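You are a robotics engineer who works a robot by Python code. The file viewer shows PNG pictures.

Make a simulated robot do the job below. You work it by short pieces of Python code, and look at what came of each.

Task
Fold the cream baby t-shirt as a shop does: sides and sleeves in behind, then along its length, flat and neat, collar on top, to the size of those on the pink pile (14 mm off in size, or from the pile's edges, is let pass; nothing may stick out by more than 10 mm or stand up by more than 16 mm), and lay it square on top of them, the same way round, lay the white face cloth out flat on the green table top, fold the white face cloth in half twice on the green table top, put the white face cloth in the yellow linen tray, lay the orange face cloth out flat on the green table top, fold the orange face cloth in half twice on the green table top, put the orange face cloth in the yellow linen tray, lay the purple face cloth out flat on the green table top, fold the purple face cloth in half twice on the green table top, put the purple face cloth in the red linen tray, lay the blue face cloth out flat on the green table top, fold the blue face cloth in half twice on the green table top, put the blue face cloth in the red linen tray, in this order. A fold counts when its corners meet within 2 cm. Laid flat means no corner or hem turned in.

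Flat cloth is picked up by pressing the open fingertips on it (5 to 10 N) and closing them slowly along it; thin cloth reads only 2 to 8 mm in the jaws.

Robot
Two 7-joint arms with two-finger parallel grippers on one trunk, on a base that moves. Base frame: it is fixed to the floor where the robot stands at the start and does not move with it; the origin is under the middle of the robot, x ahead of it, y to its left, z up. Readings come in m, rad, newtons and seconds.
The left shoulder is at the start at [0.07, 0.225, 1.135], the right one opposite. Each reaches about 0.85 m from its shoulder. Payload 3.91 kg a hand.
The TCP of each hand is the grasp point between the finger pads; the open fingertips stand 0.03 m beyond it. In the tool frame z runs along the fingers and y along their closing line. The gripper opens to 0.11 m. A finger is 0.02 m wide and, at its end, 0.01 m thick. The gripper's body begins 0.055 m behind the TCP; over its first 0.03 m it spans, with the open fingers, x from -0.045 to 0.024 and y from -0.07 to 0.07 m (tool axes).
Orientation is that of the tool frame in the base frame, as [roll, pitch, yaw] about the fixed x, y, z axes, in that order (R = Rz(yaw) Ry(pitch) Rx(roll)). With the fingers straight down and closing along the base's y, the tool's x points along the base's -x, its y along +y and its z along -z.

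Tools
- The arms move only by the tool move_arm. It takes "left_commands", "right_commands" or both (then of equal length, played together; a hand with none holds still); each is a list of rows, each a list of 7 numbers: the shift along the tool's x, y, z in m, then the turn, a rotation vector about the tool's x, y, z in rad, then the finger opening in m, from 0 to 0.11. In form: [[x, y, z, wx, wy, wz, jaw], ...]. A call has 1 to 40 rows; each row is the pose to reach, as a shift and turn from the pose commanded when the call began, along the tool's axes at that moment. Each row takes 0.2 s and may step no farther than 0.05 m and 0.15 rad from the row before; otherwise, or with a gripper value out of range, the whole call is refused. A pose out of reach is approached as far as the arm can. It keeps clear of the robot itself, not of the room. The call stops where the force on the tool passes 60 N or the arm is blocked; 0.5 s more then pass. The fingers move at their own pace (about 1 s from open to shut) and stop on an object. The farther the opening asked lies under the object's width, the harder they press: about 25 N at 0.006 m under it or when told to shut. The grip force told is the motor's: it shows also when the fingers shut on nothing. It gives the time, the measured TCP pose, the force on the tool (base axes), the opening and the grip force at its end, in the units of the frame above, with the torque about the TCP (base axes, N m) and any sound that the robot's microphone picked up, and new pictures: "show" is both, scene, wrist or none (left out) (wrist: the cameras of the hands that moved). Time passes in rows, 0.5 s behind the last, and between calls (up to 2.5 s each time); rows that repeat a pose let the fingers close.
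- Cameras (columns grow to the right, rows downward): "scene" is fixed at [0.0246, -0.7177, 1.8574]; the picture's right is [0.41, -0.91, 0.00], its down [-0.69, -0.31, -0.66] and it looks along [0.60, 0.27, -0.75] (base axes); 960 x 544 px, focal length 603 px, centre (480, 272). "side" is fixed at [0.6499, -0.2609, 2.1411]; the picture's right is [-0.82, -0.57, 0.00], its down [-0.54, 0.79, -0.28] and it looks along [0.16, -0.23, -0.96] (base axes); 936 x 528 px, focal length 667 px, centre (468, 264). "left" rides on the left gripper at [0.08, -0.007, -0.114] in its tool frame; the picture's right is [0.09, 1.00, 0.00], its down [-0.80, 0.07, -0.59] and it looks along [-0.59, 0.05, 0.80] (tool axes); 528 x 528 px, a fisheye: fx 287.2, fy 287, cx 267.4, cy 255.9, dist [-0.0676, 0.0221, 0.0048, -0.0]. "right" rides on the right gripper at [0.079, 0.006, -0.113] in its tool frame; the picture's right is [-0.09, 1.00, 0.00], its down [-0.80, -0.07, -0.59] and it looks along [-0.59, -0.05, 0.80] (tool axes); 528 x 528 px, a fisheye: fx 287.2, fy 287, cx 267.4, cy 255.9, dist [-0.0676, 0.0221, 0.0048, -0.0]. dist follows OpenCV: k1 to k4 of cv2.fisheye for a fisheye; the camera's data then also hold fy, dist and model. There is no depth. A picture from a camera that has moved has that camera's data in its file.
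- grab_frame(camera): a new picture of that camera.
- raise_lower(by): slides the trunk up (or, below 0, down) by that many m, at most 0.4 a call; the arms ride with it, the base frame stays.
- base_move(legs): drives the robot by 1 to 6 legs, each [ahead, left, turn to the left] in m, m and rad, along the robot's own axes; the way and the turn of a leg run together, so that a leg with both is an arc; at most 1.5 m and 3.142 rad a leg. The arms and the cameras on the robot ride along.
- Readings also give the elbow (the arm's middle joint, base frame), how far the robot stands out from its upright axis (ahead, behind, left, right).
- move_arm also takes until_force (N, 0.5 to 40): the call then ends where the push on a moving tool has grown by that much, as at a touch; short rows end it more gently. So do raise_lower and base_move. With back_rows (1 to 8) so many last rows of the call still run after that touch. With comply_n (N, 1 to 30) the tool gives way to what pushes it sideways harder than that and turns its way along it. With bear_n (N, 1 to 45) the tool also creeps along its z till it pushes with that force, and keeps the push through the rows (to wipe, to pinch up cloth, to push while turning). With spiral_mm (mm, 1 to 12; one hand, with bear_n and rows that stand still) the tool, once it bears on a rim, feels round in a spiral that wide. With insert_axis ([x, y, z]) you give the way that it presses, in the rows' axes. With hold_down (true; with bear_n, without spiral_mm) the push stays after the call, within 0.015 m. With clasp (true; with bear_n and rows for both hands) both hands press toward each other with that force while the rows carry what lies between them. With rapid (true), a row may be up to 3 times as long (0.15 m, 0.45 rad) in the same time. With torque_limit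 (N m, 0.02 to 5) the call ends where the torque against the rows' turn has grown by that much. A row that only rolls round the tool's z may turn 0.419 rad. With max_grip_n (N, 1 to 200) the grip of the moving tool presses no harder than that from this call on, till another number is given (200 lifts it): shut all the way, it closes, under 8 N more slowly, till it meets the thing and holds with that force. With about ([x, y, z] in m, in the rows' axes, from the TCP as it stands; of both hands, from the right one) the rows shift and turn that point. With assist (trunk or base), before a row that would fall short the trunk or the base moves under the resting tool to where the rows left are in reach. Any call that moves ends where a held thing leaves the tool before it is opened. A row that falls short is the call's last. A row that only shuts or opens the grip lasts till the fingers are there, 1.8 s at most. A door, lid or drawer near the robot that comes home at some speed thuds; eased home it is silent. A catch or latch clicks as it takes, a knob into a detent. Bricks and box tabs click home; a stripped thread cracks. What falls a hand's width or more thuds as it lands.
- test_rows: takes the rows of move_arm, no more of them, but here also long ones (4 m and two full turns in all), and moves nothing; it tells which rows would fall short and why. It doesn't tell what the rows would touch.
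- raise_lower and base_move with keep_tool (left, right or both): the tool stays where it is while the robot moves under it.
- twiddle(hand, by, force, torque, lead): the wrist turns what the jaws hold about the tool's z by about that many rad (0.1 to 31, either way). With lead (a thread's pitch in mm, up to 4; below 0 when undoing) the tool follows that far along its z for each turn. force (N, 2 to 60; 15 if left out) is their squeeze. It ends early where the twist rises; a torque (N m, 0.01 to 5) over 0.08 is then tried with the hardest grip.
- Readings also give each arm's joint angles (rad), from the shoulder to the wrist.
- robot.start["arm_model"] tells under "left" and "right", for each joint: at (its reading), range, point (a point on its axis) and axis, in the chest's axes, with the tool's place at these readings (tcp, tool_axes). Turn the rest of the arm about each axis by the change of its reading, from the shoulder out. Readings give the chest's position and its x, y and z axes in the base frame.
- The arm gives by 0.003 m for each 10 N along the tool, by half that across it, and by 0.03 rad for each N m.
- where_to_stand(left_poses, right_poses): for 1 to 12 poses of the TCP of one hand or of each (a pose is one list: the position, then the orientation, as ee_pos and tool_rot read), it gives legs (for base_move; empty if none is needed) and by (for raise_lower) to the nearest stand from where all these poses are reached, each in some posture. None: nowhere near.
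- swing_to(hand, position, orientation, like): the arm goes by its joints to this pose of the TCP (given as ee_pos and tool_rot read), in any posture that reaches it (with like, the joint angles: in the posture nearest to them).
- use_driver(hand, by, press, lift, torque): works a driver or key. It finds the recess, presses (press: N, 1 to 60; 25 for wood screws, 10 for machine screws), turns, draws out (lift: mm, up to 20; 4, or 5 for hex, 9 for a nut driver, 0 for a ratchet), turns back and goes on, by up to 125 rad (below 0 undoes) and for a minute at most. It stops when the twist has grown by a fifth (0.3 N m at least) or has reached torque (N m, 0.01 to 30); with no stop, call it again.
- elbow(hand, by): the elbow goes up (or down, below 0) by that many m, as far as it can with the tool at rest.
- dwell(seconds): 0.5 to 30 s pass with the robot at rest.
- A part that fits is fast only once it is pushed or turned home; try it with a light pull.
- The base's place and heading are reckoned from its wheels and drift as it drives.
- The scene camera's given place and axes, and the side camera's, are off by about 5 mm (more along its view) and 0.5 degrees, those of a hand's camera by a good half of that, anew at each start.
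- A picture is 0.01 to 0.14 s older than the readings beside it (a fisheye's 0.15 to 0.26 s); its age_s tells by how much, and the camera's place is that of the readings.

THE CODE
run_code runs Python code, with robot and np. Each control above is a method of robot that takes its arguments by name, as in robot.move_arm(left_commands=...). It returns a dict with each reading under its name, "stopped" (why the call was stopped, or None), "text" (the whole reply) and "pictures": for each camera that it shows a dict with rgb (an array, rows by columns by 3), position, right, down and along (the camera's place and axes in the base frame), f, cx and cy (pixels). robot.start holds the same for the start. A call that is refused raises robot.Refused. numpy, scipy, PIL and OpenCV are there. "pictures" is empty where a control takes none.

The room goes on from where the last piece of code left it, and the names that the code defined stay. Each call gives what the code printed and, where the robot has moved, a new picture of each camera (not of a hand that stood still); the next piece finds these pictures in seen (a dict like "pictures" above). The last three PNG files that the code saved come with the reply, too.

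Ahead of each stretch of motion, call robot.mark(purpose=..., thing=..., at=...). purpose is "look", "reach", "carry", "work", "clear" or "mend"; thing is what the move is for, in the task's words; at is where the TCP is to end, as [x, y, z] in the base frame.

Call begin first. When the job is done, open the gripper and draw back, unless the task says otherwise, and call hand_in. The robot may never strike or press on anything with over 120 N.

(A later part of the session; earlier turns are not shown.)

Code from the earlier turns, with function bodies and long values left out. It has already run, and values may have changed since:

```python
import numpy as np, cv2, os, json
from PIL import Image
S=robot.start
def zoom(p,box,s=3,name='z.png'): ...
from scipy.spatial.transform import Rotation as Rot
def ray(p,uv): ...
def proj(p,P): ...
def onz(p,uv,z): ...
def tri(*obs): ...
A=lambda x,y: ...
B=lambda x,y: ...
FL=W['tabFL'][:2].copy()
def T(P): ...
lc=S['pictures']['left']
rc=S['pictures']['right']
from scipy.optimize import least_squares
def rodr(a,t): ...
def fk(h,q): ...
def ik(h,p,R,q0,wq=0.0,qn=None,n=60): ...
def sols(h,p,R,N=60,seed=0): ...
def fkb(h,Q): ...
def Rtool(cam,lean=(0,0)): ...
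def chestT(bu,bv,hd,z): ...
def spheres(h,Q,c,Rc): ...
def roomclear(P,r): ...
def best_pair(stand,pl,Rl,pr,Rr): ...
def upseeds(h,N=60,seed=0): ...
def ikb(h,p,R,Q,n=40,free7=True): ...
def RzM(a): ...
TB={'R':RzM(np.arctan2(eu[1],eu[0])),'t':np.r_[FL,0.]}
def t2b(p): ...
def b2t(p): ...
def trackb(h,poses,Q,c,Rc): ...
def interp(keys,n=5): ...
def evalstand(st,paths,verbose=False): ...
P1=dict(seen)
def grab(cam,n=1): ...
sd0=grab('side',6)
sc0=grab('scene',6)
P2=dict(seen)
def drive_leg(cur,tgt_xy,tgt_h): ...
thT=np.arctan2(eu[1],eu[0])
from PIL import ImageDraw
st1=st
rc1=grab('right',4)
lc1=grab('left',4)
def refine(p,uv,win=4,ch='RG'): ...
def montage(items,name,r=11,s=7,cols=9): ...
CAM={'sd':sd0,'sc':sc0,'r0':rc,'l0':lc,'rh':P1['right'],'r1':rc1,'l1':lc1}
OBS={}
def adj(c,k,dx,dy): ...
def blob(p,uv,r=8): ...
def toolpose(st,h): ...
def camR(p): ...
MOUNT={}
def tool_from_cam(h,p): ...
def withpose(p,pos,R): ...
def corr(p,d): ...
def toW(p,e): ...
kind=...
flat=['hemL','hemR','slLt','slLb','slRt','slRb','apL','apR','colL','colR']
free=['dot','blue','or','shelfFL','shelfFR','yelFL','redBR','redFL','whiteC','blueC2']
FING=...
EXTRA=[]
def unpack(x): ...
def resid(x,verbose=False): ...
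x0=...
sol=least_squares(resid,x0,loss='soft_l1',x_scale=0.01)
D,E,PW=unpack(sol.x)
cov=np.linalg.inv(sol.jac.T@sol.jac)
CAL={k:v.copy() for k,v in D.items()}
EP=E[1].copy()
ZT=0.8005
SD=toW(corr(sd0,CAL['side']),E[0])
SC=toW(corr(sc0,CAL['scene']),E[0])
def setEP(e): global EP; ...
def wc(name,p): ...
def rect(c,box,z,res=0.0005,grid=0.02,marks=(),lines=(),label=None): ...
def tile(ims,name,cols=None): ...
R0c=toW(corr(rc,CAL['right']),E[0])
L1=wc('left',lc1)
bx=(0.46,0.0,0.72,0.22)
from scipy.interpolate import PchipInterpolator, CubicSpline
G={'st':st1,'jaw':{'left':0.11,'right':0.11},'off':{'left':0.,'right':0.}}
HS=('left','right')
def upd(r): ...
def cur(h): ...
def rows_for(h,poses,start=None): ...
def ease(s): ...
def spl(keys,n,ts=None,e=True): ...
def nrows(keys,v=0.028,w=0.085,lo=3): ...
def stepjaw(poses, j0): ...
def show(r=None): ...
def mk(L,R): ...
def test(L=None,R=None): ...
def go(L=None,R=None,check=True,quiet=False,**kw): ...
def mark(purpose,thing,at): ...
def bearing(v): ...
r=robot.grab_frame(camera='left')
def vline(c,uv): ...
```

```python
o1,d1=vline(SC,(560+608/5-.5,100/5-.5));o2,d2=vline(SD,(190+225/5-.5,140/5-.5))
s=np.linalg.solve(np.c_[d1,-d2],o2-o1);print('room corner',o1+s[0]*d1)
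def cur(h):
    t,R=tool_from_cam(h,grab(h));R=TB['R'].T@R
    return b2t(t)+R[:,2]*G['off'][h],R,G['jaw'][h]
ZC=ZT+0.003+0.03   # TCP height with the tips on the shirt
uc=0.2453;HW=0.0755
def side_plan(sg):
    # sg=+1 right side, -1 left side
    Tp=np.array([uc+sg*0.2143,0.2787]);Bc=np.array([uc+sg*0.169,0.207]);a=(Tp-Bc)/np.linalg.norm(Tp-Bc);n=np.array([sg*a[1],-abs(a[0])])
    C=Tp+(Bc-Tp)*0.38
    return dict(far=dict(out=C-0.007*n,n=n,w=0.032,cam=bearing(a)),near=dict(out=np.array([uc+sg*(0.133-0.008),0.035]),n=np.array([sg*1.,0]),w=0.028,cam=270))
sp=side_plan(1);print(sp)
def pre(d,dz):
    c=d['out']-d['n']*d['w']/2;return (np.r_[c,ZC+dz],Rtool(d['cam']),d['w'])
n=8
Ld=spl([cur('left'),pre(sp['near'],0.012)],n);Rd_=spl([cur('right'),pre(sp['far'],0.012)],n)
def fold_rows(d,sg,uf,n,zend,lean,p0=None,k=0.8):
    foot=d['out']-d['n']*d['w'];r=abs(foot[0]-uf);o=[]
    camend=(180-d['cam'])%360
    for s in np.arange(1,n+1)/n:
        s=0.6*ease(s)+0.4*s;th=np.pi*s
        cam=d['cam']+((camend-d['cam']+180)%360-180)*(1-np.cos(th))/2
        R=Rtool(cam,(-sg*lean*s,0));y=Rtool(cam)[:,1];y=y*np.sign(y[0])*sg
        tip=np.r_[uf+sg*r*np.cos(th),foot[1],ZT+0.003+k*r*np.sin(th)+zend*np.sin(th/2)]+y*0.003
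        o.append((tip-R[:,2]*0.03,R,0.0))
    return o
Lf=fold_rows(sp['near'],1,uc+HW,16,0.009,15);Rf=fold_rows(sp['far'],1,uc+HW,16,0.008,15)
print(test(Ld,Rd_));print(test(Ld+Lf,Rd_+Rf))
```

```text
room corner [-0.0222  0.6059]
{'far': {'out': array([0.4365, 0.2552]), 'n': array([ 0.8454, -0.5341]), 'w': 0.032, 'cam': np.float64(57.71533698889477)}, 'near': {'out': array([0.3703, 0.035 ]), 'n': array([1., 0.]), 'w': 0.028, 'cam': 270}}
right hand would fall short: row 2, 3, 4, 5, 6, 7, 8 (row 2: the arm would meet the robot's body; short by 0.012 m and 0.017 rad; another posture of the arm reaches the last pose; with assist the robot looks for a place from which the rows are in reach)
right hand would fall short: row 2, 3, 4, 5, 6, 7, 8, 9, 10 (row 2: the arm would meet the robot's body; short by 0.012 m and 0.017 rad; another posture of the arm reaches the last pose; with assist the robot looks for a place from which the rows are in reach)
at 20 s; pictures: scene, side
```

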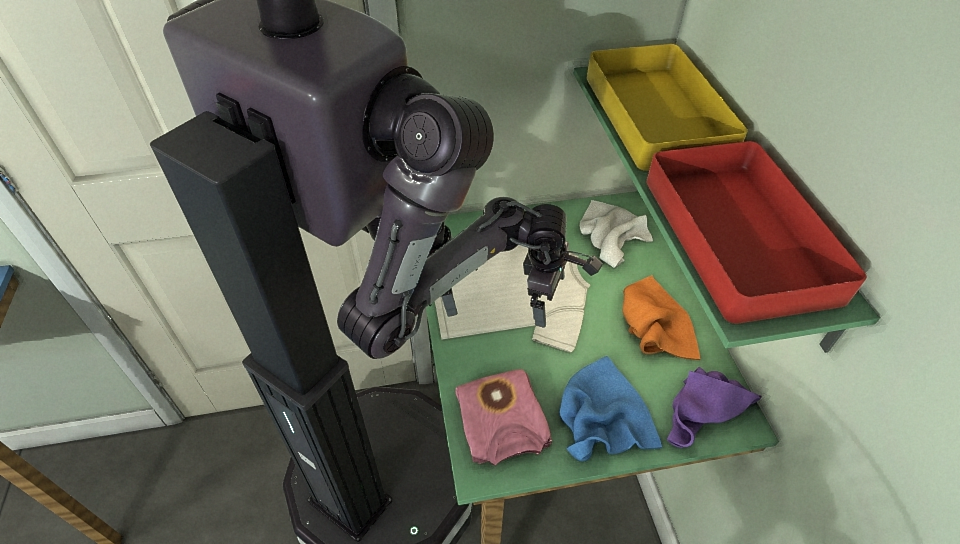

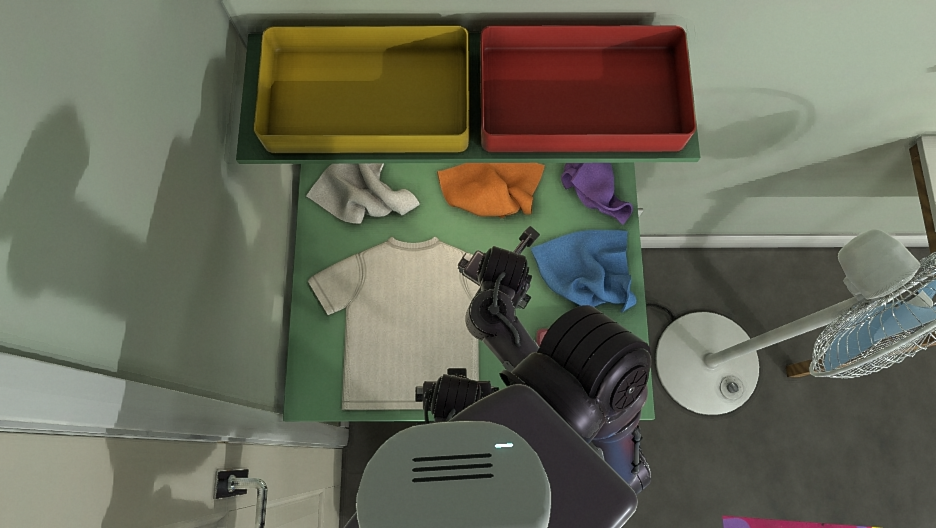

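```python
def pre(d,dz):
    c=d['out']-d['n']*d['w']/2;R=Rtool(d['cam'],d.get('lean',(0,0)))
    return (np.r_[c,ZC-0.03+dz]-R[:,2]*0.03,R,d['w'])
def fold_rows(d,sg,uf,n,zend,lean,k=0.8,foot=None):
    foot=d['out']-d['n']*d['w'] if foot is None else foot;r=abs(foot[0]-uf);o=[]
    camend=(180-d['cam'])%360;l0=np.array(d.get('lean',(0,0)))
    for s in np.arange(1,n+1)/n:
        s=0.6*ease(s)+0.4*s;th=np.pi*s
        cam=d['cam']+((camend-d['cam']+180)%360-180)*(1-np.cos(th))/2
        R=Rtool(cam,l0*(1-s)+np.array([-sg*lean*s,0]));y=Rtool(cam)[:,1];y=y*np.sign(y[0])*sg
        tip=np.r_[uf+sg*r*np.cos(th),foot[1],ZT+0.003+k*r*np.sin(th)+zend*np.sin(th/2)]+y*0.003
        o.append((tip-R[:,2]*0.03,R,0.0))
    return o
cl,cr=cur('left'),cur('right')
for ln in (2,4,6,8):
    sp['far']['lean']=ln*np.array([0.534,0.845])
    Ld=spl([cl,pre(sp['near'],0.012)],n);Rd_=spl([cr,pre(sp['far'],0.012)],n)
    Lf=fold_rows(sp['near'],1,uc+HW,16,0.009,15);Rf=fold_rows(sp['far'],1,uc+HW,16,0.008,15)
    print(ln,test(Ld+Lf,Rd_+Rf))
def chest_now():
    s=G['st'];x,y,hd=s['robot x, y, heading'];return b2t(s['chest position']),TB['R'].T@RzM(hd)
c_,Rc_=chest_now();p,R,_=pre(sp['far'],0.012)
Q=ikb('right',Rc_.T@(p-c_),Rc_.T@R,upseeds('right',200));Q=Q[np.argsort(Q[:,4])]
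for q in Q[::len(Q)//12]:print(np.round(q,2),np.round(fk('right',q)[2][3],3))
```

```text
2 right hand would fall short: row 2, 3, 4, 5, 6, 7, 8, 9, 10 (row 2: the arm would meet the robot's body; short by 0.012 m and 0.017 rad; another posture of the arm reaches the last pose; with assist the robot looks for a place from which the rows are in reach)
4 right hand would fall short: row 2, 3, 4, 5, 6, 7, 8, 9, 10, 11 (row 2: the arm would meet the robot's body; short by 0.012 m and 0.017 rad; another posture of the arm reaches the last pose; with assist the robot looks for a place from which the rows are in reach)
6 right hand would fall short: row 2, 3, 4, 5, 6, 7, 8, 9, 10, 11 (row 2: the arm would meet the robot's body; short by 0.014 m and 0.035 rad; another posture of the arm reaches the last pose; with assist the robot looks for a place from which the rows are in reach)
8 right hand would fall short: row 2, 3, 4, 5, 6, 7, 8, 9, 10, 11 (row 2: the arm would meet the robot's body; short by 0.014 m and 0.035 rad; another posture of the arm reaches the last pose; with assist the robot looks for a place from which the rows are in reach)
[-0.2   0.04  0.64  1.57 -1.47 -1.32 -0.99] [ 0.022 -0.248 -0.295]
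[-0.18 -0.04  0.73  1.58 -1.41 -1.41 -1.14] [ 0.029 -0.223 -0.297]
[-0.33  0.56  0.14  1.61 -1.32 -0.83 -0.55] [ 0.005 -0.386 -0.244]
[-0.31  0.76 -0.06  1.63 -1.21 -0.66 -0.42] [ 0.018 -0.428 -0.214]
[-0.27  0.89 -0.22  1.65 -1.12 -0.56 -0.32] [ 0.035 -0.454 -0.189]
[-0.2   1.   -0.38  1.66 -1.05 -0.47 -0.25] [ 0.051 -0.471 -0.168]
[-0.15  1.04 -0.47  1.67 -1.01 -0.44 -0.21] [ 0.06  -0.478 -0.158]
[-0.19 -0.22  0.78  1.69 -0.88 -1.5  -1.74] [ 0.025 -0.172 -0.293]
[ 0.26  1.22 -1.06  1.7  -0.83 -0.29 -0.04] [ 0.107 -0.498 -0.113]
[-0.2  -0.24  0.76  1.71 -0.73 -1.51 -1.87] [ 0.022 -0.165 -0.291]
[-0.23 -0.28  0.7   1.75 -0.35 -1.51 -2.2 ] [ 0.016 -0.154 -0.287]
[-0.23 -0.29  0.6   1.76  0.14 -1.51 -2.6 ] [ 0.016 -0.149 -0.286]
[ 0.02 -0.29  0.61  1.59  1.39 -1.41  2.48] [ 0.088 -0.148 -0.289]
at 20 s; pictures: scene, side
```

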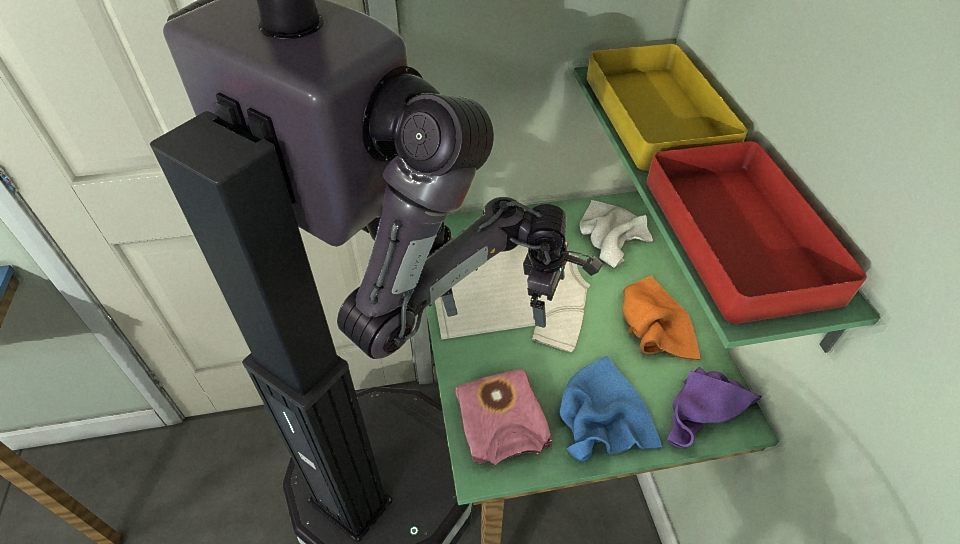

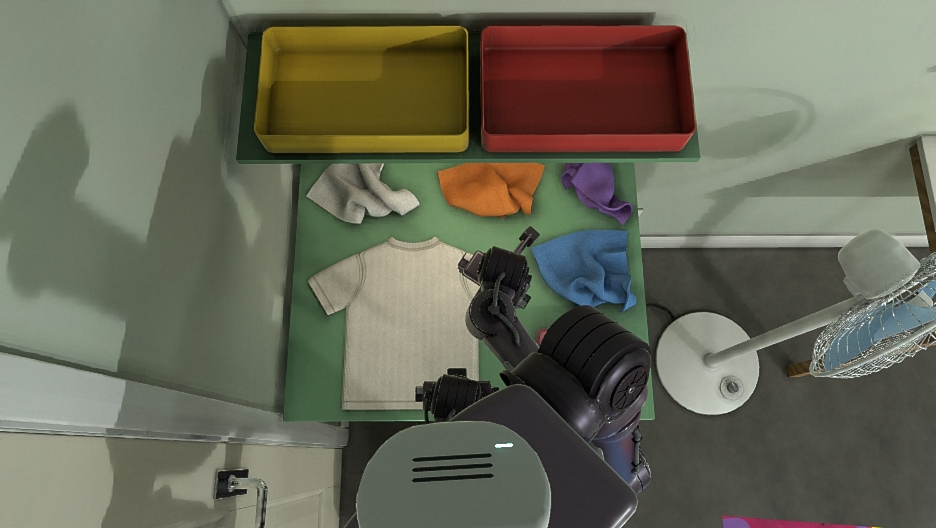

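```python
sp['far']['lean']=(0,0)
p,R,_=pre(sp['far'],0.055)
Q=ikb('right',Rc_.T@(p-c_),Rc_.T@R,upseeds('right',400));Q=Q[np.argsort(Q[:,1])]
def swingcheck(h,q):
    c_,Rc_=chest_now();q0=np.array(G['st'][h+'_joint angles']);path=q0+(q-q0)*np.linspace(0,1,30)[:,None]
    PP,r=spheres(h,path,c_,Rc_);pp,RR,_,_=fkb(h,path)
    tips=np.stack([(pp+RR@np.array([0,y,0.03]))@Rc_.T+c_ for y in(-0.06,0.06)])
    o='left' if h=='right' else 'right';Po,ro=spheres(o,np.array([G['st'][o+'_joint angles']]),c_,Rc_)
    D=(np.linalg.norm(PP[:,:,None]-Po[0][None,None],axis=-1)-r[:,None]-ro[None]).min()
    return 'room %.3f other %.3f tipz %.3f uv range %s %s'%(roomclear(PP,r).min(),D,tips[...,2].min(),np.round(tips[...,:2].min((0,1)),2),np.round(tips[...,:2].max((0,1)),2))
for q in Q[Q[:,1]>0.3][::4]:print(np.round(q,2),swingcheck('right',q))
```

```text
[-0.36  0.51  0.2   1.81 -1.47 -1.02 -0.38] room 0.038 other 0.032 tipz 0.852 uv range [0.28 0.21] [0.47 0.35]
[-0.36  0.51  0.2   1.81 -1.47 -1.02 -0.37] room 0.038 other 0.032 tipz 0.852 uv range [0.28 0.21] [0.47 0.35]
[-0.36  0.51  0.2   1.81 -1.47 -1.02 -0.37] room 0.038 other 0.032 tipz 0.852 uv range [0.28 0.21] [0.47 0.35]
[-0.36  0.52  0.19  1.81 -1.46 -1.01 -0.37] room 0.038 other 0.032 tipz 0.852 uv range [0.28 0.21] [0.47 0.35]
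[-0.36  0.56  0.16  1.81 -1.44 -0.99 -0.35] room 0.037 other 0.032 tipz 0.852 uv range [0.28 0.21] [0.47 0.35]
[-0.37  0.6   0.13  1.82 -1.42 -0.96 -0.33] room 0.037 other 0.032 tipz 0.851 uv range [0.28 0.21] [0.47 0.35]
[-0.37  0.64  0.1   1.82 -1.4  -0.93 -0.31] room 0.036 other 0.032 tipz 0.851 uv range [0.27 0.21] [0.47 0.35]
[-0.37  0.67  0.07  1.82 -1.38 -0.9  -0.28] room 0.036 other 0.032 tipz 0.851 uv range [0.27 0.21] [0.47 0.35]
[-0.36  0.7   0.05  1.83 -1.36 -0.88 -0.27] room 0.035 other 0.032 tipz 0.851 uv range [0.27 0.21] [0.47 0.36]
[-0.36  0.77 -0.01  1.84 -1.32 -0.83 -0.23] room 0.035 other 0.032 tipz 0.850 uv range [0.26 0.21] [0.47 0.36]
[-0.35  0.8  -0.04  1.84 -1.3  -0.81 -0.21] room 0.035 other 0.032 tipz 0.850 uv range [0.25 0.21] [0.47 0.36]
[-0.34  0.85 -0.09  1.84 -1.27 -0.78 -0.18] room 0.035 other 0.032 tipz 0.850 uv range [0.25 0.21] [0.47 0.36]
[-0.33  0.88 -0.11  1.85 -1.25 -0.76 -0.17] room 0.035 other 0.032 tipz 0.850 uv range [0.24 0.21] [0.47 0.36]
[-0.33  0.89 -0.13  1.85 -1.24 -0.75 -0.16] room 0.035 other 0.032 tipz 0.850 uv range [0.24 0.21] [0.47 0.36]
[-0.32  0.92 -0.16  1.85 -1.22 -0.73 -0.14] room 0.035 other 0.032 tipz 0.850 uv range [0.24 0.21] [0.47 0.36]
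[-0.31  0.94 -0.18  1.85 -1.21 -0.72 -0.13] room 0.035 other 0.032 tipz 0.850 uv range [0.23 0.21] [0.47 0.36]
[-0.3   0.96 -0.2   1.86 -1.2  -0.71 -0.12] room 0.035 other 0.032 tipz 0.850 uv range [0.23 0.21] [0.47 0.36]
[-0.29  0.98 -0.23  1.86 -1.18 -0.69 -0.11] room 0.036 other 0.032 tipz 0.850 uv range [0.22 0.21] [0.47 0.36]
[-0.28  1.01 -0.26  1.86 -1.17 -0.68 -0.09] room 0.036 other 0.032 tipz 0.850 uv range [0.22 0.21] [0.47 0.36]
[-0.27  1.02 -0.28  1.86 -1.16 -0.67 -0.08] room 0.036 other 0.032 tipz 0.850 uv range [0.22 0.21] [0.47 0.36]
[-0.26  1.03 -0.29  1.86 -1.15 -0.67 -0.08] room 0.036 other 0.032 tipz 0.849 uv range [0.21 0.21] [0.47 0.36]
[-0.24  1.05 -0.33  1.87 -1.14 -0.65 -0.06] room 0.036 other 0.032 tipz 0.849 uv range [0.21 0.21] [0.47 0.36]
[-0.22  1.07 -0.36  1.87 -1.12 -0.64 -0.05] room 0.037 other 0.032 tipz 0.849 uv range [0.2  0.21] [0.47 0.36]
[-0.21  1.09 -0.39  1.87 -1.11 -0.63 -0.04] room 0.037 other 0.032 tipz 0.849 uv range [0.2  0.21] [0.47 0.36]
[-0.19  1.1  -0.41  1.87 -1.1  -0.62 -0.03] room 0.037 other 0.032 tipz 0.849 uv range [0.19 0.21] [0.47 0.36]
[-0.17  1.12 -0.45  1.87 -1.09 -0.6  -0.02] room 0.037 other 0.032 tipz 0.849 uv range [0.19 0.21] [0.47 0.36]
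[-0.14  1.14 -0.49  1.88 -1.07 -0.59 -0.  ] room 0.036 other 0.032 tipz 0.849 uv range [0.18 0.21] [0.47 0.36]
[-0.12  1.15 -0.53  1.88 -1.06 -0.58  0.01] room 0.036 other 0.032 tipz 0.849 uv range [0.17 0.21] [0.47 0.36]
[-0.1   1.16 -0.55  1.88 -1.05 -0.58  0.01] room 0.036 other 0.032 tipz 0.849 uv range [0.17 0.21] [0.47 0.36]
[-0.06  1.19 -0.61  1.88 -1.03 -0.56  0.03] room 0.035 other 0.032 tipz 0.849 uv range [0.16 0.21] [0.47 0.36]
[-0.04  1.19 -0.63  1.88 -1.03 -0.55  0.04] room 0.035 other 0.032 tipz 0.849 uv range [0.16 0.21] [0.47 0.36]
[-0.02  1.2  -0.66  1.88 -1.02 -0.55  0.04] room 0.035 other 0.032 tipz 0.849 uv range [0.15 0.21] [0.47 0.36]
[ 0.02  1.22 -0.71  1.89 -1.   -0.54  0.06] room 0.035 other 0.032 tipz 0.849 uv range [0.14 0.21] [0.47 0.36]
[ 0.04  1.22 -0.74  1.89 -1.   -0.53  0.06] room 0.035 other 0.032 tipz 0.849 uv range [0.14 0.21] [0.47 0.35]
[ 0.06  1.23 -0.77  1.89 -0.99 -0.53  0.07] room 0.035 other 0.032 tipz 0.850 uv range [0.13 0.21] [0.47 0.35]
[ 0.07  1.23 -0.78  1.89 -0.99 -0.52  0.07] room 0.035 other 0.032 tipz 0.850 uv range [0.13 0.21] [0.47 0.35]
[ 0.1   1.24 -0.82  1.89 -0.98 -0.52  0.08] room 0.035 other 0.032 tipz 0.850 uv range [0.13 0.21] [0.47 0.35]
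[ 0.14  1.25 -0.87  1.89 -0.97 -0.51  0.09] room 0.035 other 0.032 tipz 0.850 uv range [0.12 0.21] [0.47 0.35]
[ 0.18  1.26 -0.92  1.89 -0.95 -0.5   0.1 ] room 0.035 other 0.032 tipz 0.850 uv range [0.11 0.21] [0.47 0.35]
[ 0.21  1.27 -0.96  1.89 -0.95 -0.5   0.1 ] room 0.036 other 0.032 tipz 0.850 uv range [0.1  0.21] [0.47 0.35]
[ 0.25  1.27 -1.    1.89 -0.94 -0.49  0.11] room 0.036 other 0.032 tipz 0.850 uv range [0.1  0.21] [0.47 0.35]
[ 1.12  1.28 -2.02  1.92 -0.75 -0.38  0.26] room 0.032 other 0.014 tipz 0.852 uv range [-0.02  0.14] [0.47 0.32]
[ 0.31  1.28 -1.07  1.9  -0.92 -0.48  0.12] room 0.037 other 0.032 tipz 0.850 uv range [0.09 0.21] [0.47 0.35]
[ 1.05  1.29 -1.94  1.91 -0.77 -0.39  0.25] room 0.040 other 0.016 tipz 0.852 uv range [-0.01  0.15] [0.47 0.32]
[ 0.41  1.3  -1.19  1.9  -0.9  -0.47  0.14] room 0.038 other 0.031 tipz 0.850 uv range [0.07 0.21] [0.47 0.34]
[ 0.45  1.3  -1.24  1.9  -0.89 -0.46  0.15] room 0.039 other 0.030 tipz 0.850 uv range [0.06 0.21] [0.47 0.34]
[ 0.49  1.3  -1.28  1.9  -0.88 -0.46  0.16] room 0.039 other 0.030 tipz 0.850 uv range [0.06 0.21] [0.47 0.34]
[ 0.87  1.3  -1.72  1.91 -0.81 -0.41  0.22] room 0.044 other 0.021 tipz 0.851 uv range [0.01 0.18] [0.47 0.33]
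[ 0.83  1.31 -1.67  1.91 -0.82 -0.42  0.21] room 0.043 other 0.022 tipz 0.851 uv range [0.01 0.19] [0.47 0.33]
[ 0.58  1.31 -1.39  1.9  -0.87 -0.44  0.17] room 0.040 other 0.028 tipz 0.850 uv range [0.04 0.21] [0.47 0.34]
[ 0.8   1.31 -1.64  1.91 -0.82 -0.42  0.21] room 0.043 other 0.023 tipz 0.851 uv range [0.01 0.19] [0.47 0.33]
[ 0.76  1.31 -1.6   1.91 -0.83 -0.42  0.2 ] room 0.042 other 0.024 tipz 0.851 uv range [0.02 0.19] [0.47 0.33]
[ 0.67  1.31 -1.5   1.91 -0.85 -0.43  0.19] room 0.041 other 0.026 tipz 0.851 uv range [0.03 0.21] [0.47 0.33]
at 20 s; pictures: none, as the robot has not moved
```

```python
def swing(h,p,R,q):
    r=robot.swing_to(hand=h,position=[float(x) for x in t2b(p)],orientation=[float(x) for x in Rot.from_matrix(TB['R']@R).as_euler('xyz')],like=[float(x) for x in q]);upd(r);show(r);return r
q=Q[np.argmin(np.abs(Q[:,1]-0.66))];print(q)
mark('reach','cream baby t-shirt',pre(sp['far'],0)[0])
r=swing('right',p,R,q)
cl,cr=cur('left'),cur('right');n=7
Ld=spl([cl,pre(sp['near'],0.012)],n);Rd_=spl([cr,pre(sp['far'],0.012)],n)
Lf=fold_rows(sp['near'],1,uc+HW,16,0.009,15);Rf=fold_rows(sp['far'],1,uc+HW,16,0.008,15)
print(test(Ld+Lf,Rd_+Rf))
```

```text
[-0.3666  0.6679  0.0751  1.8239 -1.3797 -0.9059 -0.2871]
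L tcp [0.3379 0.0391 0.9396] cam 270 lean [-0.1 -8.1] jaw 0.1100 gf 0.0 F [-1.6 -1.2 -1.8] q [ 0.09  0.14 -1.47  1.83  0.49 -1.59  0.21] elb [ 0.14 -0.28  1.1 ]
R tcp [0.4235 0.2634 0.8887] cam 58 lean [ 0.1 -0. ] jaw 0.1100 gf 0.0 F [-1.5  4.2 -1. ] q [-0.38  0.7   0.05  1.85 -1.35 -0.89 -0.26] elb [0.68 0.12 1.18]
every row is in reach
at 24 s; pictures: scene, right, side
```

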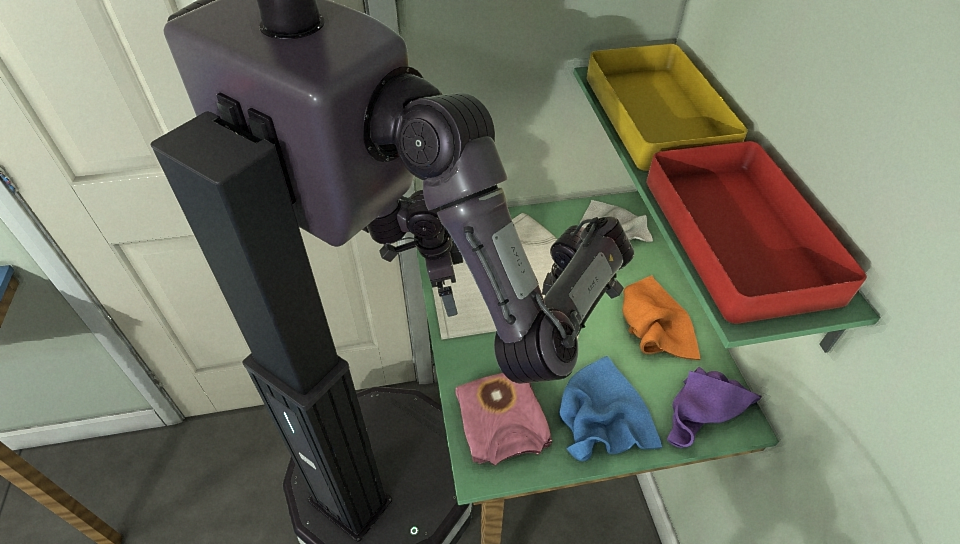

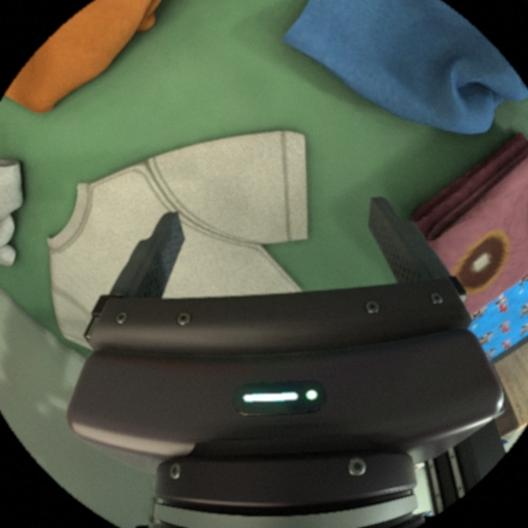

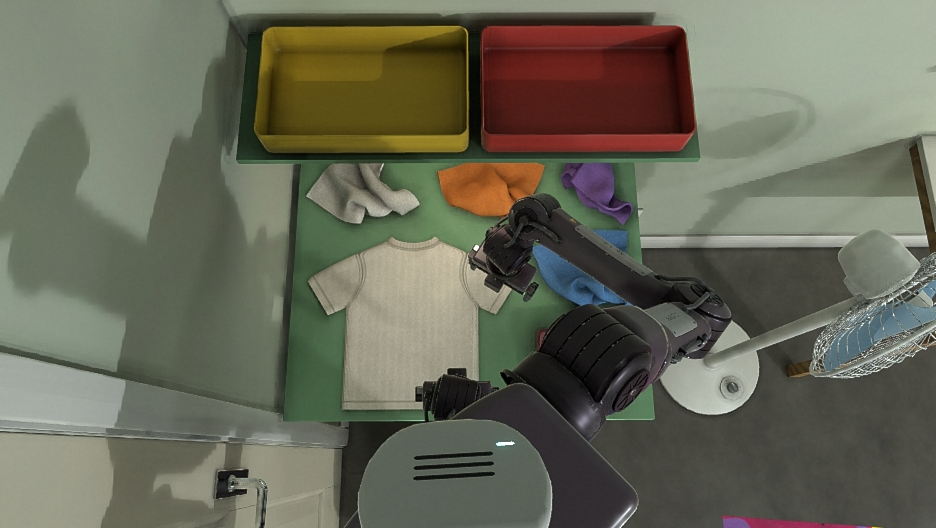

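```python
def ledpos(p,guess):
    x,y=guess;r=9;im=p['rgb'][y-r:y+r+1,x-r:x+r+1].astype(float).mean(2);m=(im>0.7*im.max()).astype(np.uint8)
    n,lab,stt,cen=cv2.connectedComponentsWithStats(m);i=1+np.argmin(np.linalg.norm(cen[1:]-r,axis=1));return cen[i]+[x-r,y-r]
def rep(h,p,t,R,g):
    uv=ledpos(p,g);o,d=ray(p,uv);o=R.T@(o-t);d=R.T@d
    print(h,'cam',o,'rot',np.round(Rot.from_matrix(R.T@camR(p)@MOUNT[h][0].T).as_rotvec(),4),'led px',np.round(uv,1),'led on x=.024',o+d*(0.024-o[0])/d[0])
E_=lambda e:Rot.from_euler('xyz',e).as_matrix()
rep('right',rc,*toolpose(S,'right'),(303,394))
rep('right',P1['right'],np.array([0.3488,-0.5329,1.4076]),E_([3.14,-0.002,3.14]),(303,394))
rep('right',P2['right'],np.array([0.2836,-0.3029,0.9393]),E_([-3.021,-0.089,-1.351]),(308,388))
rep('right',rc1,*toolpose(st1,'right'),(310,392))
for i in range(2):rep('right',grab('right'),*toolpose(G['st'],'right'),(312,395))
rep('left',lc,*toolpose(S,'left'),(288,389))
rep('left',P1['left'],np.array([0.1859,-0.1189,0.9398]),E_([-3.14,0.141,2.37]),(293,389))
rep('left',lc1,*toolpose(st1,'left'),(293,389))
rep('left',grab('left'),*toolpose(G['st'],'left'),(293,389))
```

```text
right cam [ 0.079   0.006  -0.1141] rot [-0. -0.  0.] led px [303.  394.5] led on x=.024 [ 0.024   0.0085 -0.0885]
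right cam [ 0.079   0.006  -0.1144] rot [ 0.0003  0.0011 -0.0002] led px [303.  394.5] led on x=.024 [ 0.024   0.0085 -0.0887]
right cam [ 0.0761  0.0048 -0.1139] rot [0.0006 0.0015 0.0004] led px [307.8 388.6] led on x=.024 [ 0.024   0.0082 -0.0883]
right cam [ 0.0757  0.0045 -0.1131] rot [0.0012 0.0017 0.0019] led px [309.9 391.9] led on x=.024 [ 0.024   0.0081 -0.0884]
right cam [ 0.0764  0.0043 -0.1129] rot [0.002  0.0022 0.0005] led px [311.2 394.4] led on x=.024 [ 0.024   0.0083 -0.0885]
right cam [ 0.0764  0.0043 -0.1129] rot [0.002  0.0022 0.0005] led px [311.1 394.3] led on x=.024 [ 0.024   0.0082 -0.0885]
left cam [ 0.0812 -0.0066 -0.1142] rot [ 0.  0. -0.] led px [288.2 389. ] led on x=.024 [ 0.024   0.0031 -0.0854]
left cam [ 0.0793 -0.0079 -0.1134] rot [-0.0007 -0.0007  0.    ] led px [293.2 389. ] led on x=.024 [ 0.024   0.0025 -0.0855]
left cam [ 0.0793 -0.0078 -0.1136] rot [-0.0008 -0.0004  0.0009] led px [293. 389.] led on x=.024 [ 0.024   0.0025 -0.0857]
left cam [ 0.0793 -0.0078 -0.1136] rot [-0.001  -0.0004  0.0009] led px [293. 389.] led on x=.024 [ 0.024   0.0026 -0.0857]
at 24 s; pictures: none, as the robot has not moved
```

```python
def cur(h):
    t,R=toolpose(G['st'],h);R=TB['R'].T@R
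    return b2t(t)+R[:,2]*G['off'][h],R,G['jaw'][h]
def tool_from_cam(h,p): return toolpose(st1,h)
rc2=grab('right',4);CAM['r2']=rc2;kind['r2']=('right',1)
for k,uv in dict(slRt=(304.3,135),slRb=(307.5,239),apR=(261,244),colL=(47.5,238),colR=(79,183),blue=(284,38)).items():OBS['r2',k]=uv
OBS['r2','dot']=blob(rc2,(483,262),11)
montage([(k,rc2,uv) for (c,k),uv in OBS.items() if c=='r2'],'a.png')
sol=least_squares(resid,sol.x,loss='soft_l1',x_scale=0.01);resid(sol.x,True)
D,E,PW=unpack(sol.x);print(D,E)
for k in PW:print(k,PW[k])
```

```text
sc tFL [-1.2  0. ]
sc tBR [0.2 1.1]
r1 slRt [1.3 0.5]
r1 colR [ 2.  -0.3]
l1 apR [-1.   0.6]
rh slRt [1.1 0.2]
sc blue [-1.1  0.2]
r1 blue [ 1.9 -0.9]
r2 slRb [-1.2 -1.4]
r2 colL [-1.8  0.5]
r2 colR [-1.8  0.3]
r2 blue [-1.3  0.5]
left finger [0.9 0.9]
left finger [1.1 1.4]
left finger [-0.3 -0.2]
left finger [-0.2 -0.8]
left tip in scene [ 0.1 -0.1]
right finger [1.9 0.2]
right finger [1.6 0.4]
right finger [-1.1 -0.3]
right finger [-0.9 -0.9]
right tip in scene [ 0.1 -0.4]
{'side': array([-0.0006,  0.0007,  0.0069, -0.0028,  0.0064,  0.0031]), 'scene': array([ 0.0018, -0.0037,  0.0104,  0.005 ,  0.0085, -0.0008]), 'left': array([ 0.0051,  0.0015, -0.0001,  0.0051, -0.0067,  0.001 ]), 'right': array([-0.0018, -0.0005, -0.0001,  0.0044,  0.0016,  0.0018])} [array([ 0.9805, -0.1181, -2.5401]), array([ 0.988 , -0.1161, -2.5383])]
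tFL [0.     0.     0.7997]
tFR [0.7257 0.     0.7997]
tBR [0.7257 0.6052 0.7997]
hemL [0.1132 0.0212 0.8027]
hemR [0.3806 0.0207 0.8027]
slLt [0.0307 0.2795 0.8027]
slLb [0.0755 0.2087 0.8027]
slRt [0.4627 0.2814 0.8027]
slRb [0.4163 0.2083 0.8027]
apL [0.1123 0.2213 0.8027]
apR [0.382  0.2252 0.8027]
colL [0.2015 0.3752 0.8027]
colR [0.2932 0.3763 0.8027]
dot [0.5507 0.1039 0.8339]
blue [0.4917 0.346  0.8138]
or [0.2955 0.5212 0.811 ]
shelfFL [-0.0039  0.3797  1.1741]
shelfFR [0.7222 0.3776 1.1807]
yelFL [0.0449 0.3945 1.2366]
redBR [0.694  0.566  1.2482]
redFL [0.381  0.3949 1.2363]
whiteC [0.0153 0.468  0.8023]
blueC2 [0.6961 0.3853 0.8067]
at 24 s; pictures: a.png
```

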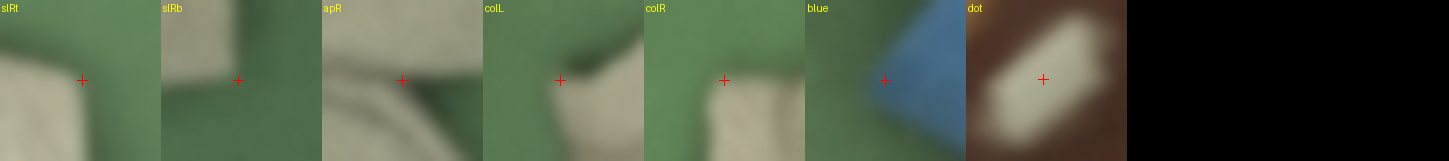

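```python
for a in [('r2','slRt',-3,-5),('r2','slRb',-3,-1),('r2','colL',-8,-2),('r2','colR',-15,-4),('r2','blue',-22,10),('r2','apR',-3,-4)]:adj(*a)
sol=least_squares(resid,sol.x,loss='soft_l1',x_scale=0.01)
D,E,PW=unpack(sol.x);print(D,E)
for k in PW:print(k,PW[k])
CAL={k:v.copy() for k,v in D.items()};setEP(E[1]);ZT=PW['tFL'][2];ZC=ZT+0.033
SD=toW(corr(sd0,CAL['side']),E[0]);SC=toW(corr(sc0,CAL['scene']),E[0])
uc=(PW['hemL'][0]+PW['hemR'][0])/2;hw0=(PW['hemR'][0]-PW['hemL'][0])/2
def side_plan(sg):
    s='R' if sg>0 else 'L';Tp=PW['sl'+s+'t'][:2];Bc=PW['sl'+s+'b'][:2];a=(Tp-Bc)/np.linalg.norm(Tp-Bc);n=np.array([sg*a[1],-abs(a[0])])
    C=Tp+(Bc-Tp)*0.38
    return dict(far=dict(out=C-0.007*n,n=n,w=0.032,cam=bearing(a)),near=dict(out=np.array([uc+sg*(hw0-0.007),0.035]),n=np.array([sg*1.,0]),w=0.028,cam=270))
sp=side_plan(1);print(uc,hw0,sp)
n=8
Ld=spl([cur('left'),pre(sp['near'],0.010)],n);Rd_=spl([cur('right'),pre(sp['far'],0.010)],n)
mark('reach','cream baby t-shirt',Rd_[-1][0])
r=go(Ld,Rd_)
```

```text
{'side': array([-0.0004,  0.0009,  0.0059, -0.0026,  0.0061,  0.0026]), 'scene': array([ 0.0017, -0.0037,  0.0095,  0.0049,  0.0085, -0.0013]), 'left': array([ 0.0051,  0.0017, -0.    ,  0.0062, -0.0063,  0.0007]), 'right': array([-0.0017, -0.0004,  0.0003,  0.0048,  0.0015,  0.0008])} [array([ 0.9807, -0.1176, -2.5396]), array([ 0.9882, -0.1156, -2.5376])]
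tFL [0.     0.     0.7992]
tFR [0.7264 0.     0.7992]
tBR [0.7264 0.6059 0.7992]
hemL [0.1133 0.0213 0.8022]
hemR [0.3811 0.0208 0.8022]
slLt [0.0307 0.2798 0.8022]
slLb [0.0755 0.2089 0.8022]
slRt [0.4633 0.2816 0.8022]
slRb [0.4168 0.2083 0.8022]
apL [0.1124 0.2216 0.8022]
apR [0.3825 0.2252 0.8022]
colL [0.2017 0.3755 0.8022]
colR [0.2931 0.3772 0.8022]
dot [0.5513 0.1039 0.8336]
blue [0.4911 0.3463 0.8123]
or [0.2957 0.5218 0.8102]
shelfFL [-0.0039  0.38    1.174 ]
shelfFR [0.723  0.3778 1.1807]
yelFL [0.045  0.3948 1.2367]
redBR [0.6947 0.5663 1.2484]
redFL [0.3814 0.3951 1.2365]
whiteC [0.0152 0.4686 0.8018]
blueC2 [0.6968 0.3857 0.8063]
0.24720033550702708 0.13390403130680195 {'far': {'out': array([0.4397, 0.2575]), 'n': array([ 0.8451, -0.5347]), 'w': 0.032, 'cam': np.float64(57.67899788370548)}, 'near': {'out': array([0.3741, 0.035 ]), 'n': array([1., 0.]), 'w': 0.028, 'cam': 270}}
  > left joints allow a turn about the tool's z of: [5.236, -1.047]
  > right joints allow a turn about the tool's z of: [4.014, -2.967]
L tcp [0.3604 0.035  0.8422] cam 270 lean [ 0.1 -0. ] jaw 0.0277 gf 0.0 F [-0.9 -1.2 -2.1] q [-0.05 -0.   -1.33  1.45  0.4  -1.43  0.15] elb [ 0.2  -0.28  1.1 ]
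R tcp [0.4259 0.2663 0.8421] cam 58 lean [-0.3  0.3] jaw 0.0317 gf 0.0 F [0.2 3.9 0.2] q [-0.35  0.73 -0.09  1.71 -1.12 -0.85 -0.42] elb [0.68 0.13 1.18]
at 26 s; pictures: scene, right, left, side
```

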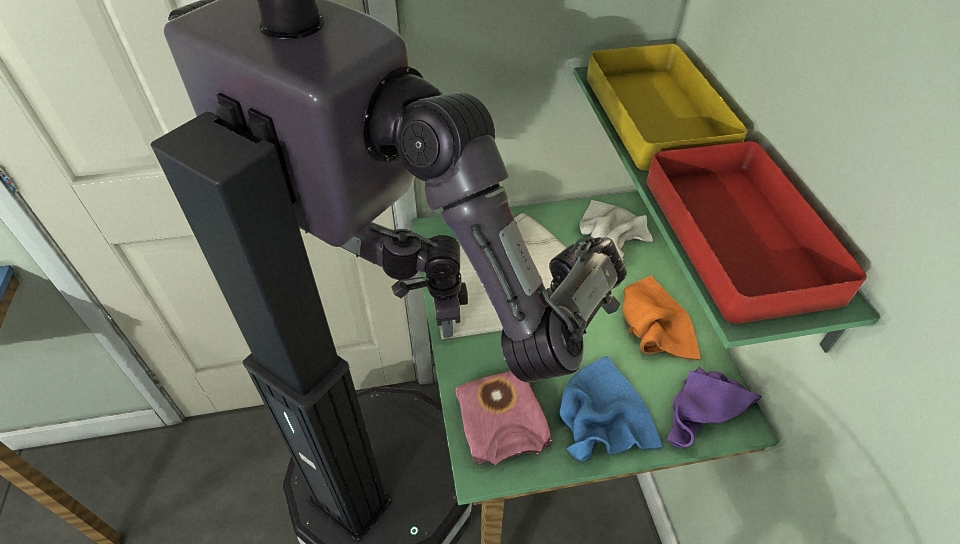

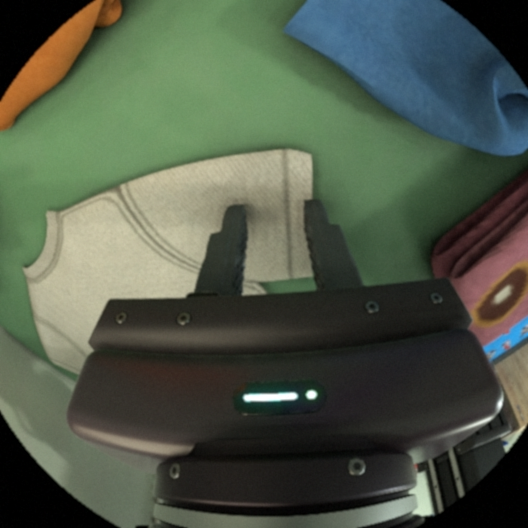

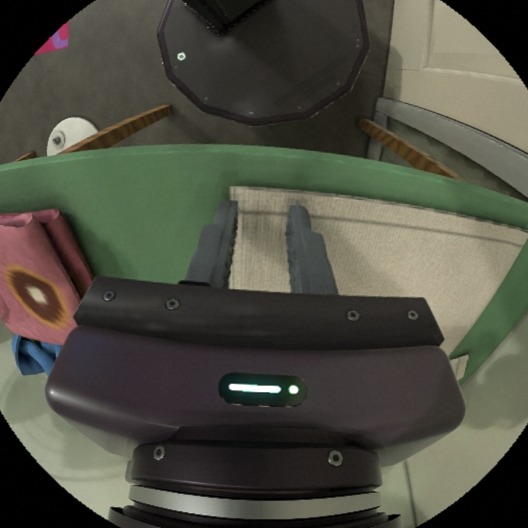

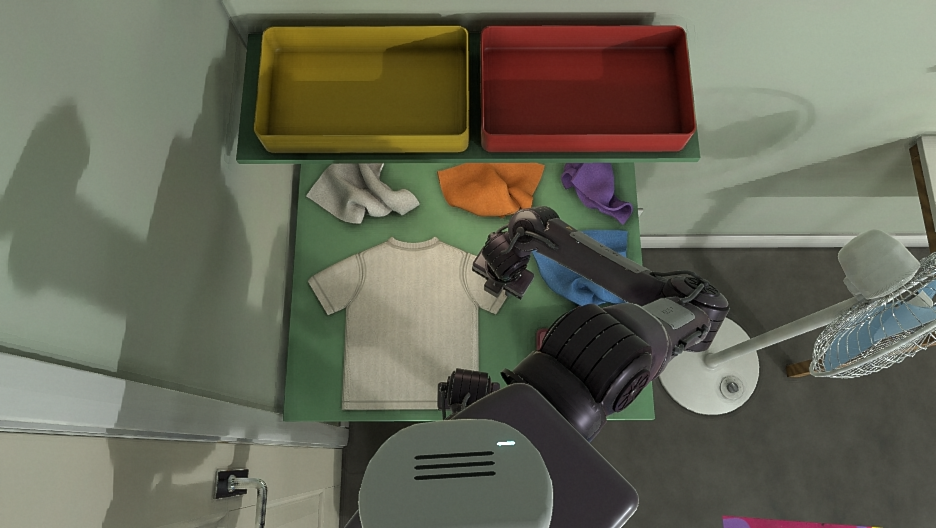

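```python
def foot_lines(h,pose=None):
    p,R,j=pose or cur(h);o=[]
    if pose is None:j=G['st'][h+'_opening'];p=p-R[:,2]*G['off'][h]
    for s in(-1,1):
        o.append([(p+R@np.array([x,s*(j/2+y),0.03]))[:2] for x,y in((-.01,0),(.01,0),(.01,.01),(-.01,.01),(-.01,0))])
    return o
def wview(h,half=0.06,z=None,c=None,res=0.0002,**k):
    c=cur(h)[0] if c is None else c
    return rect(wc(h,grab(h,2)),(c[0]-half,c[1]-half,c[0]+half,c[1]+half),z or ZT+0.003,res,0.01 if half<0.08 else 0.02,lines=foot_lines(h),label=h,**k)
tile([wview('left',marks=[PW['hemR']]),wview('right',marks=[PW['slRt'],PW['slRb']])],'a.png')
```

```text
at 26 s; pictures: a.png
```

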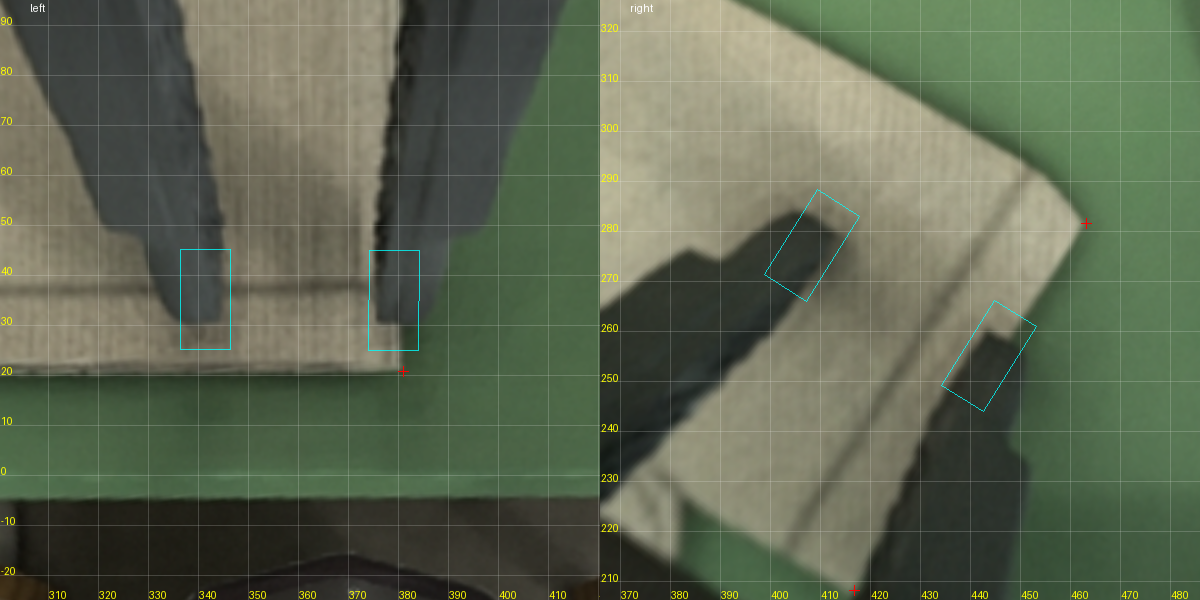

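```python
cl,cr=cur('left'),cur('right')
dz=np.array([0,0,-0.005])
mark('reach','cream baby t-shirt',cr[0]+2*dz)
t0=G['st']['t']
r=go([(cl[0]+dz,Rtool(270),cl[2])]*3,[(cr[0]+dz,Rtool(sp['far']['cam']),cr[2])]*3,bear_n=7);print(G['st']['t']-t0)
```

```text
> left joints allow a turn about the tool's z of: [4.712, -0.873]
  > right joints allow a turn about the tool's z of: [3.84, -2.967]
L tcp [0.3612 0.0353 0.8321] cam 270 lean [ 0.2 -0.2] jaw 0.0279 gf 0.5 F [-3.2 -2.4 12. ] q [-0.06 -0.02 -1.32  1.41  0.39 -1.4   0.15] elb [ 0.2  -0.28  1.1 ]
R tcp [0.4257 0.2663 0.8324] cam 58 lean [ 0.1 -0.3] jaw 0.0317 gf 0.6 F [1.5 1.9 4.9] q [-0.35  0.73 -0.11  1.69 -1.05 -0.84 -0.46] elb [0.68 0.13 1.18]
0.8000000000000007
at 27 s; pictures: scene, right, left, side
```

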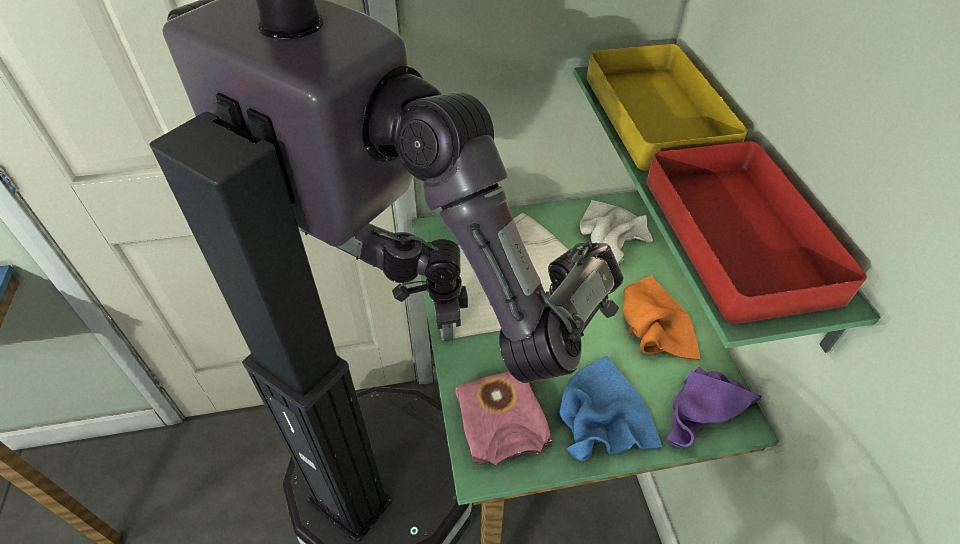

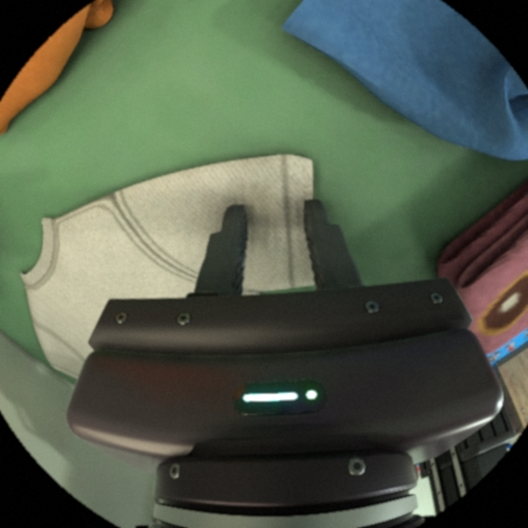

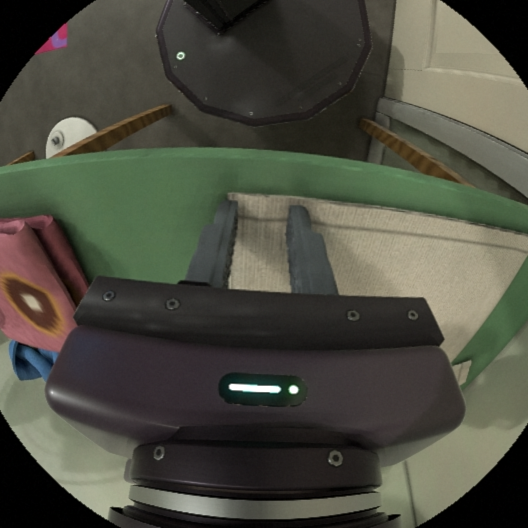

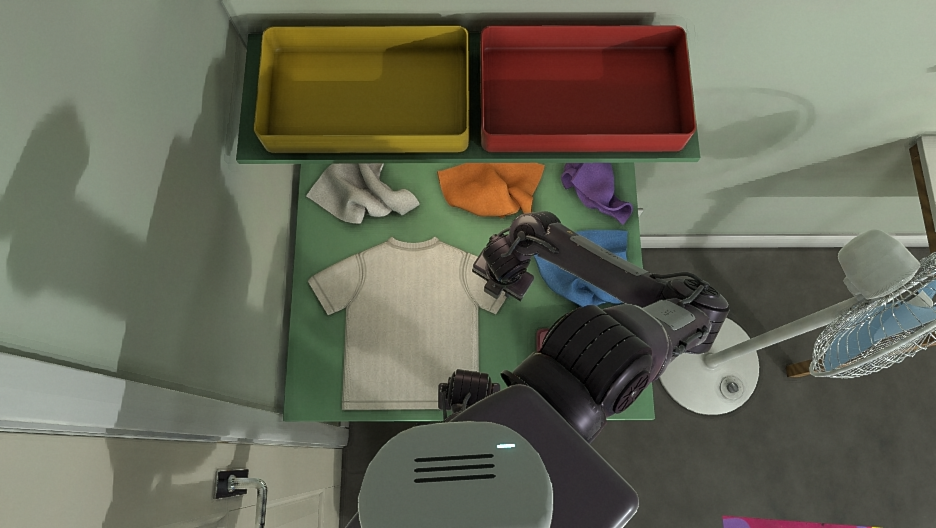

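```python
def close_rows(h,inward,n=10,t=0.004,frac=1.0,R=None,step=0.004):
    p,R0,w=cur(h);R=R0 if R is None else R;o=[]
    js=[max(0,w-step*(i+1)) for i in range(n)]
    js=[0 if j<0.0035 else j for j in js]
    for i in range(n):
        jl=w if i==0 else js[i-1]
        o.append((p+np.r_[inward,0]*frac*(w-max(jl,t))/2,R,js[i]))
    return o
mark('work','cream baby t-shirt',cur('right')[0])
t0=G['st']['t']
r=go(close_rows('left',-sp['near']['n'],11),close_rows('right',-sp['far']['n'],11),bear_n=7);print(G['st']['t']-t0)
def wz(name='a.png',box=(150,110,400,310),s=2.8,hs=HS):
    tile([Image.fromarray(grab(h,2)['rgb']).crop(box).resize((int((box[2]-box[0])*s),int((box[3]-box[1])*s)),Image.BICUBIC) for h in hs],name)
wz()
```

```text
> left joints allow a turn about the tool's z of: [5.236, -1.047]
  > right joints allow a turn about the tool's z of: [4.014, -2.967]
L tcp [0.3512 0.0355 0.8322] cam 270 lean [-0.2 -0.3] jaw 0.0040 gf 20.5 F [ 2.5 -0.6  7.4] q [-0.07  0.   -1.28  1.43  0.38 -1.39  0.13] elb [ 0.2  -0.28  1.1 ]
R tcp [0.4146 0.2739 0.8321] cam 58 lean [-0.1 -0.1] jaw 0.0040 gf 24.7 F [3.5 1.5 7.5] q [-0.29  0.71 -0.13  1.65 -1.09 -0.86 -0.45] elb [0.67 0.13 1.17]
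3.0
at 30 s; pictures: scene, right, left, side, a.png
```

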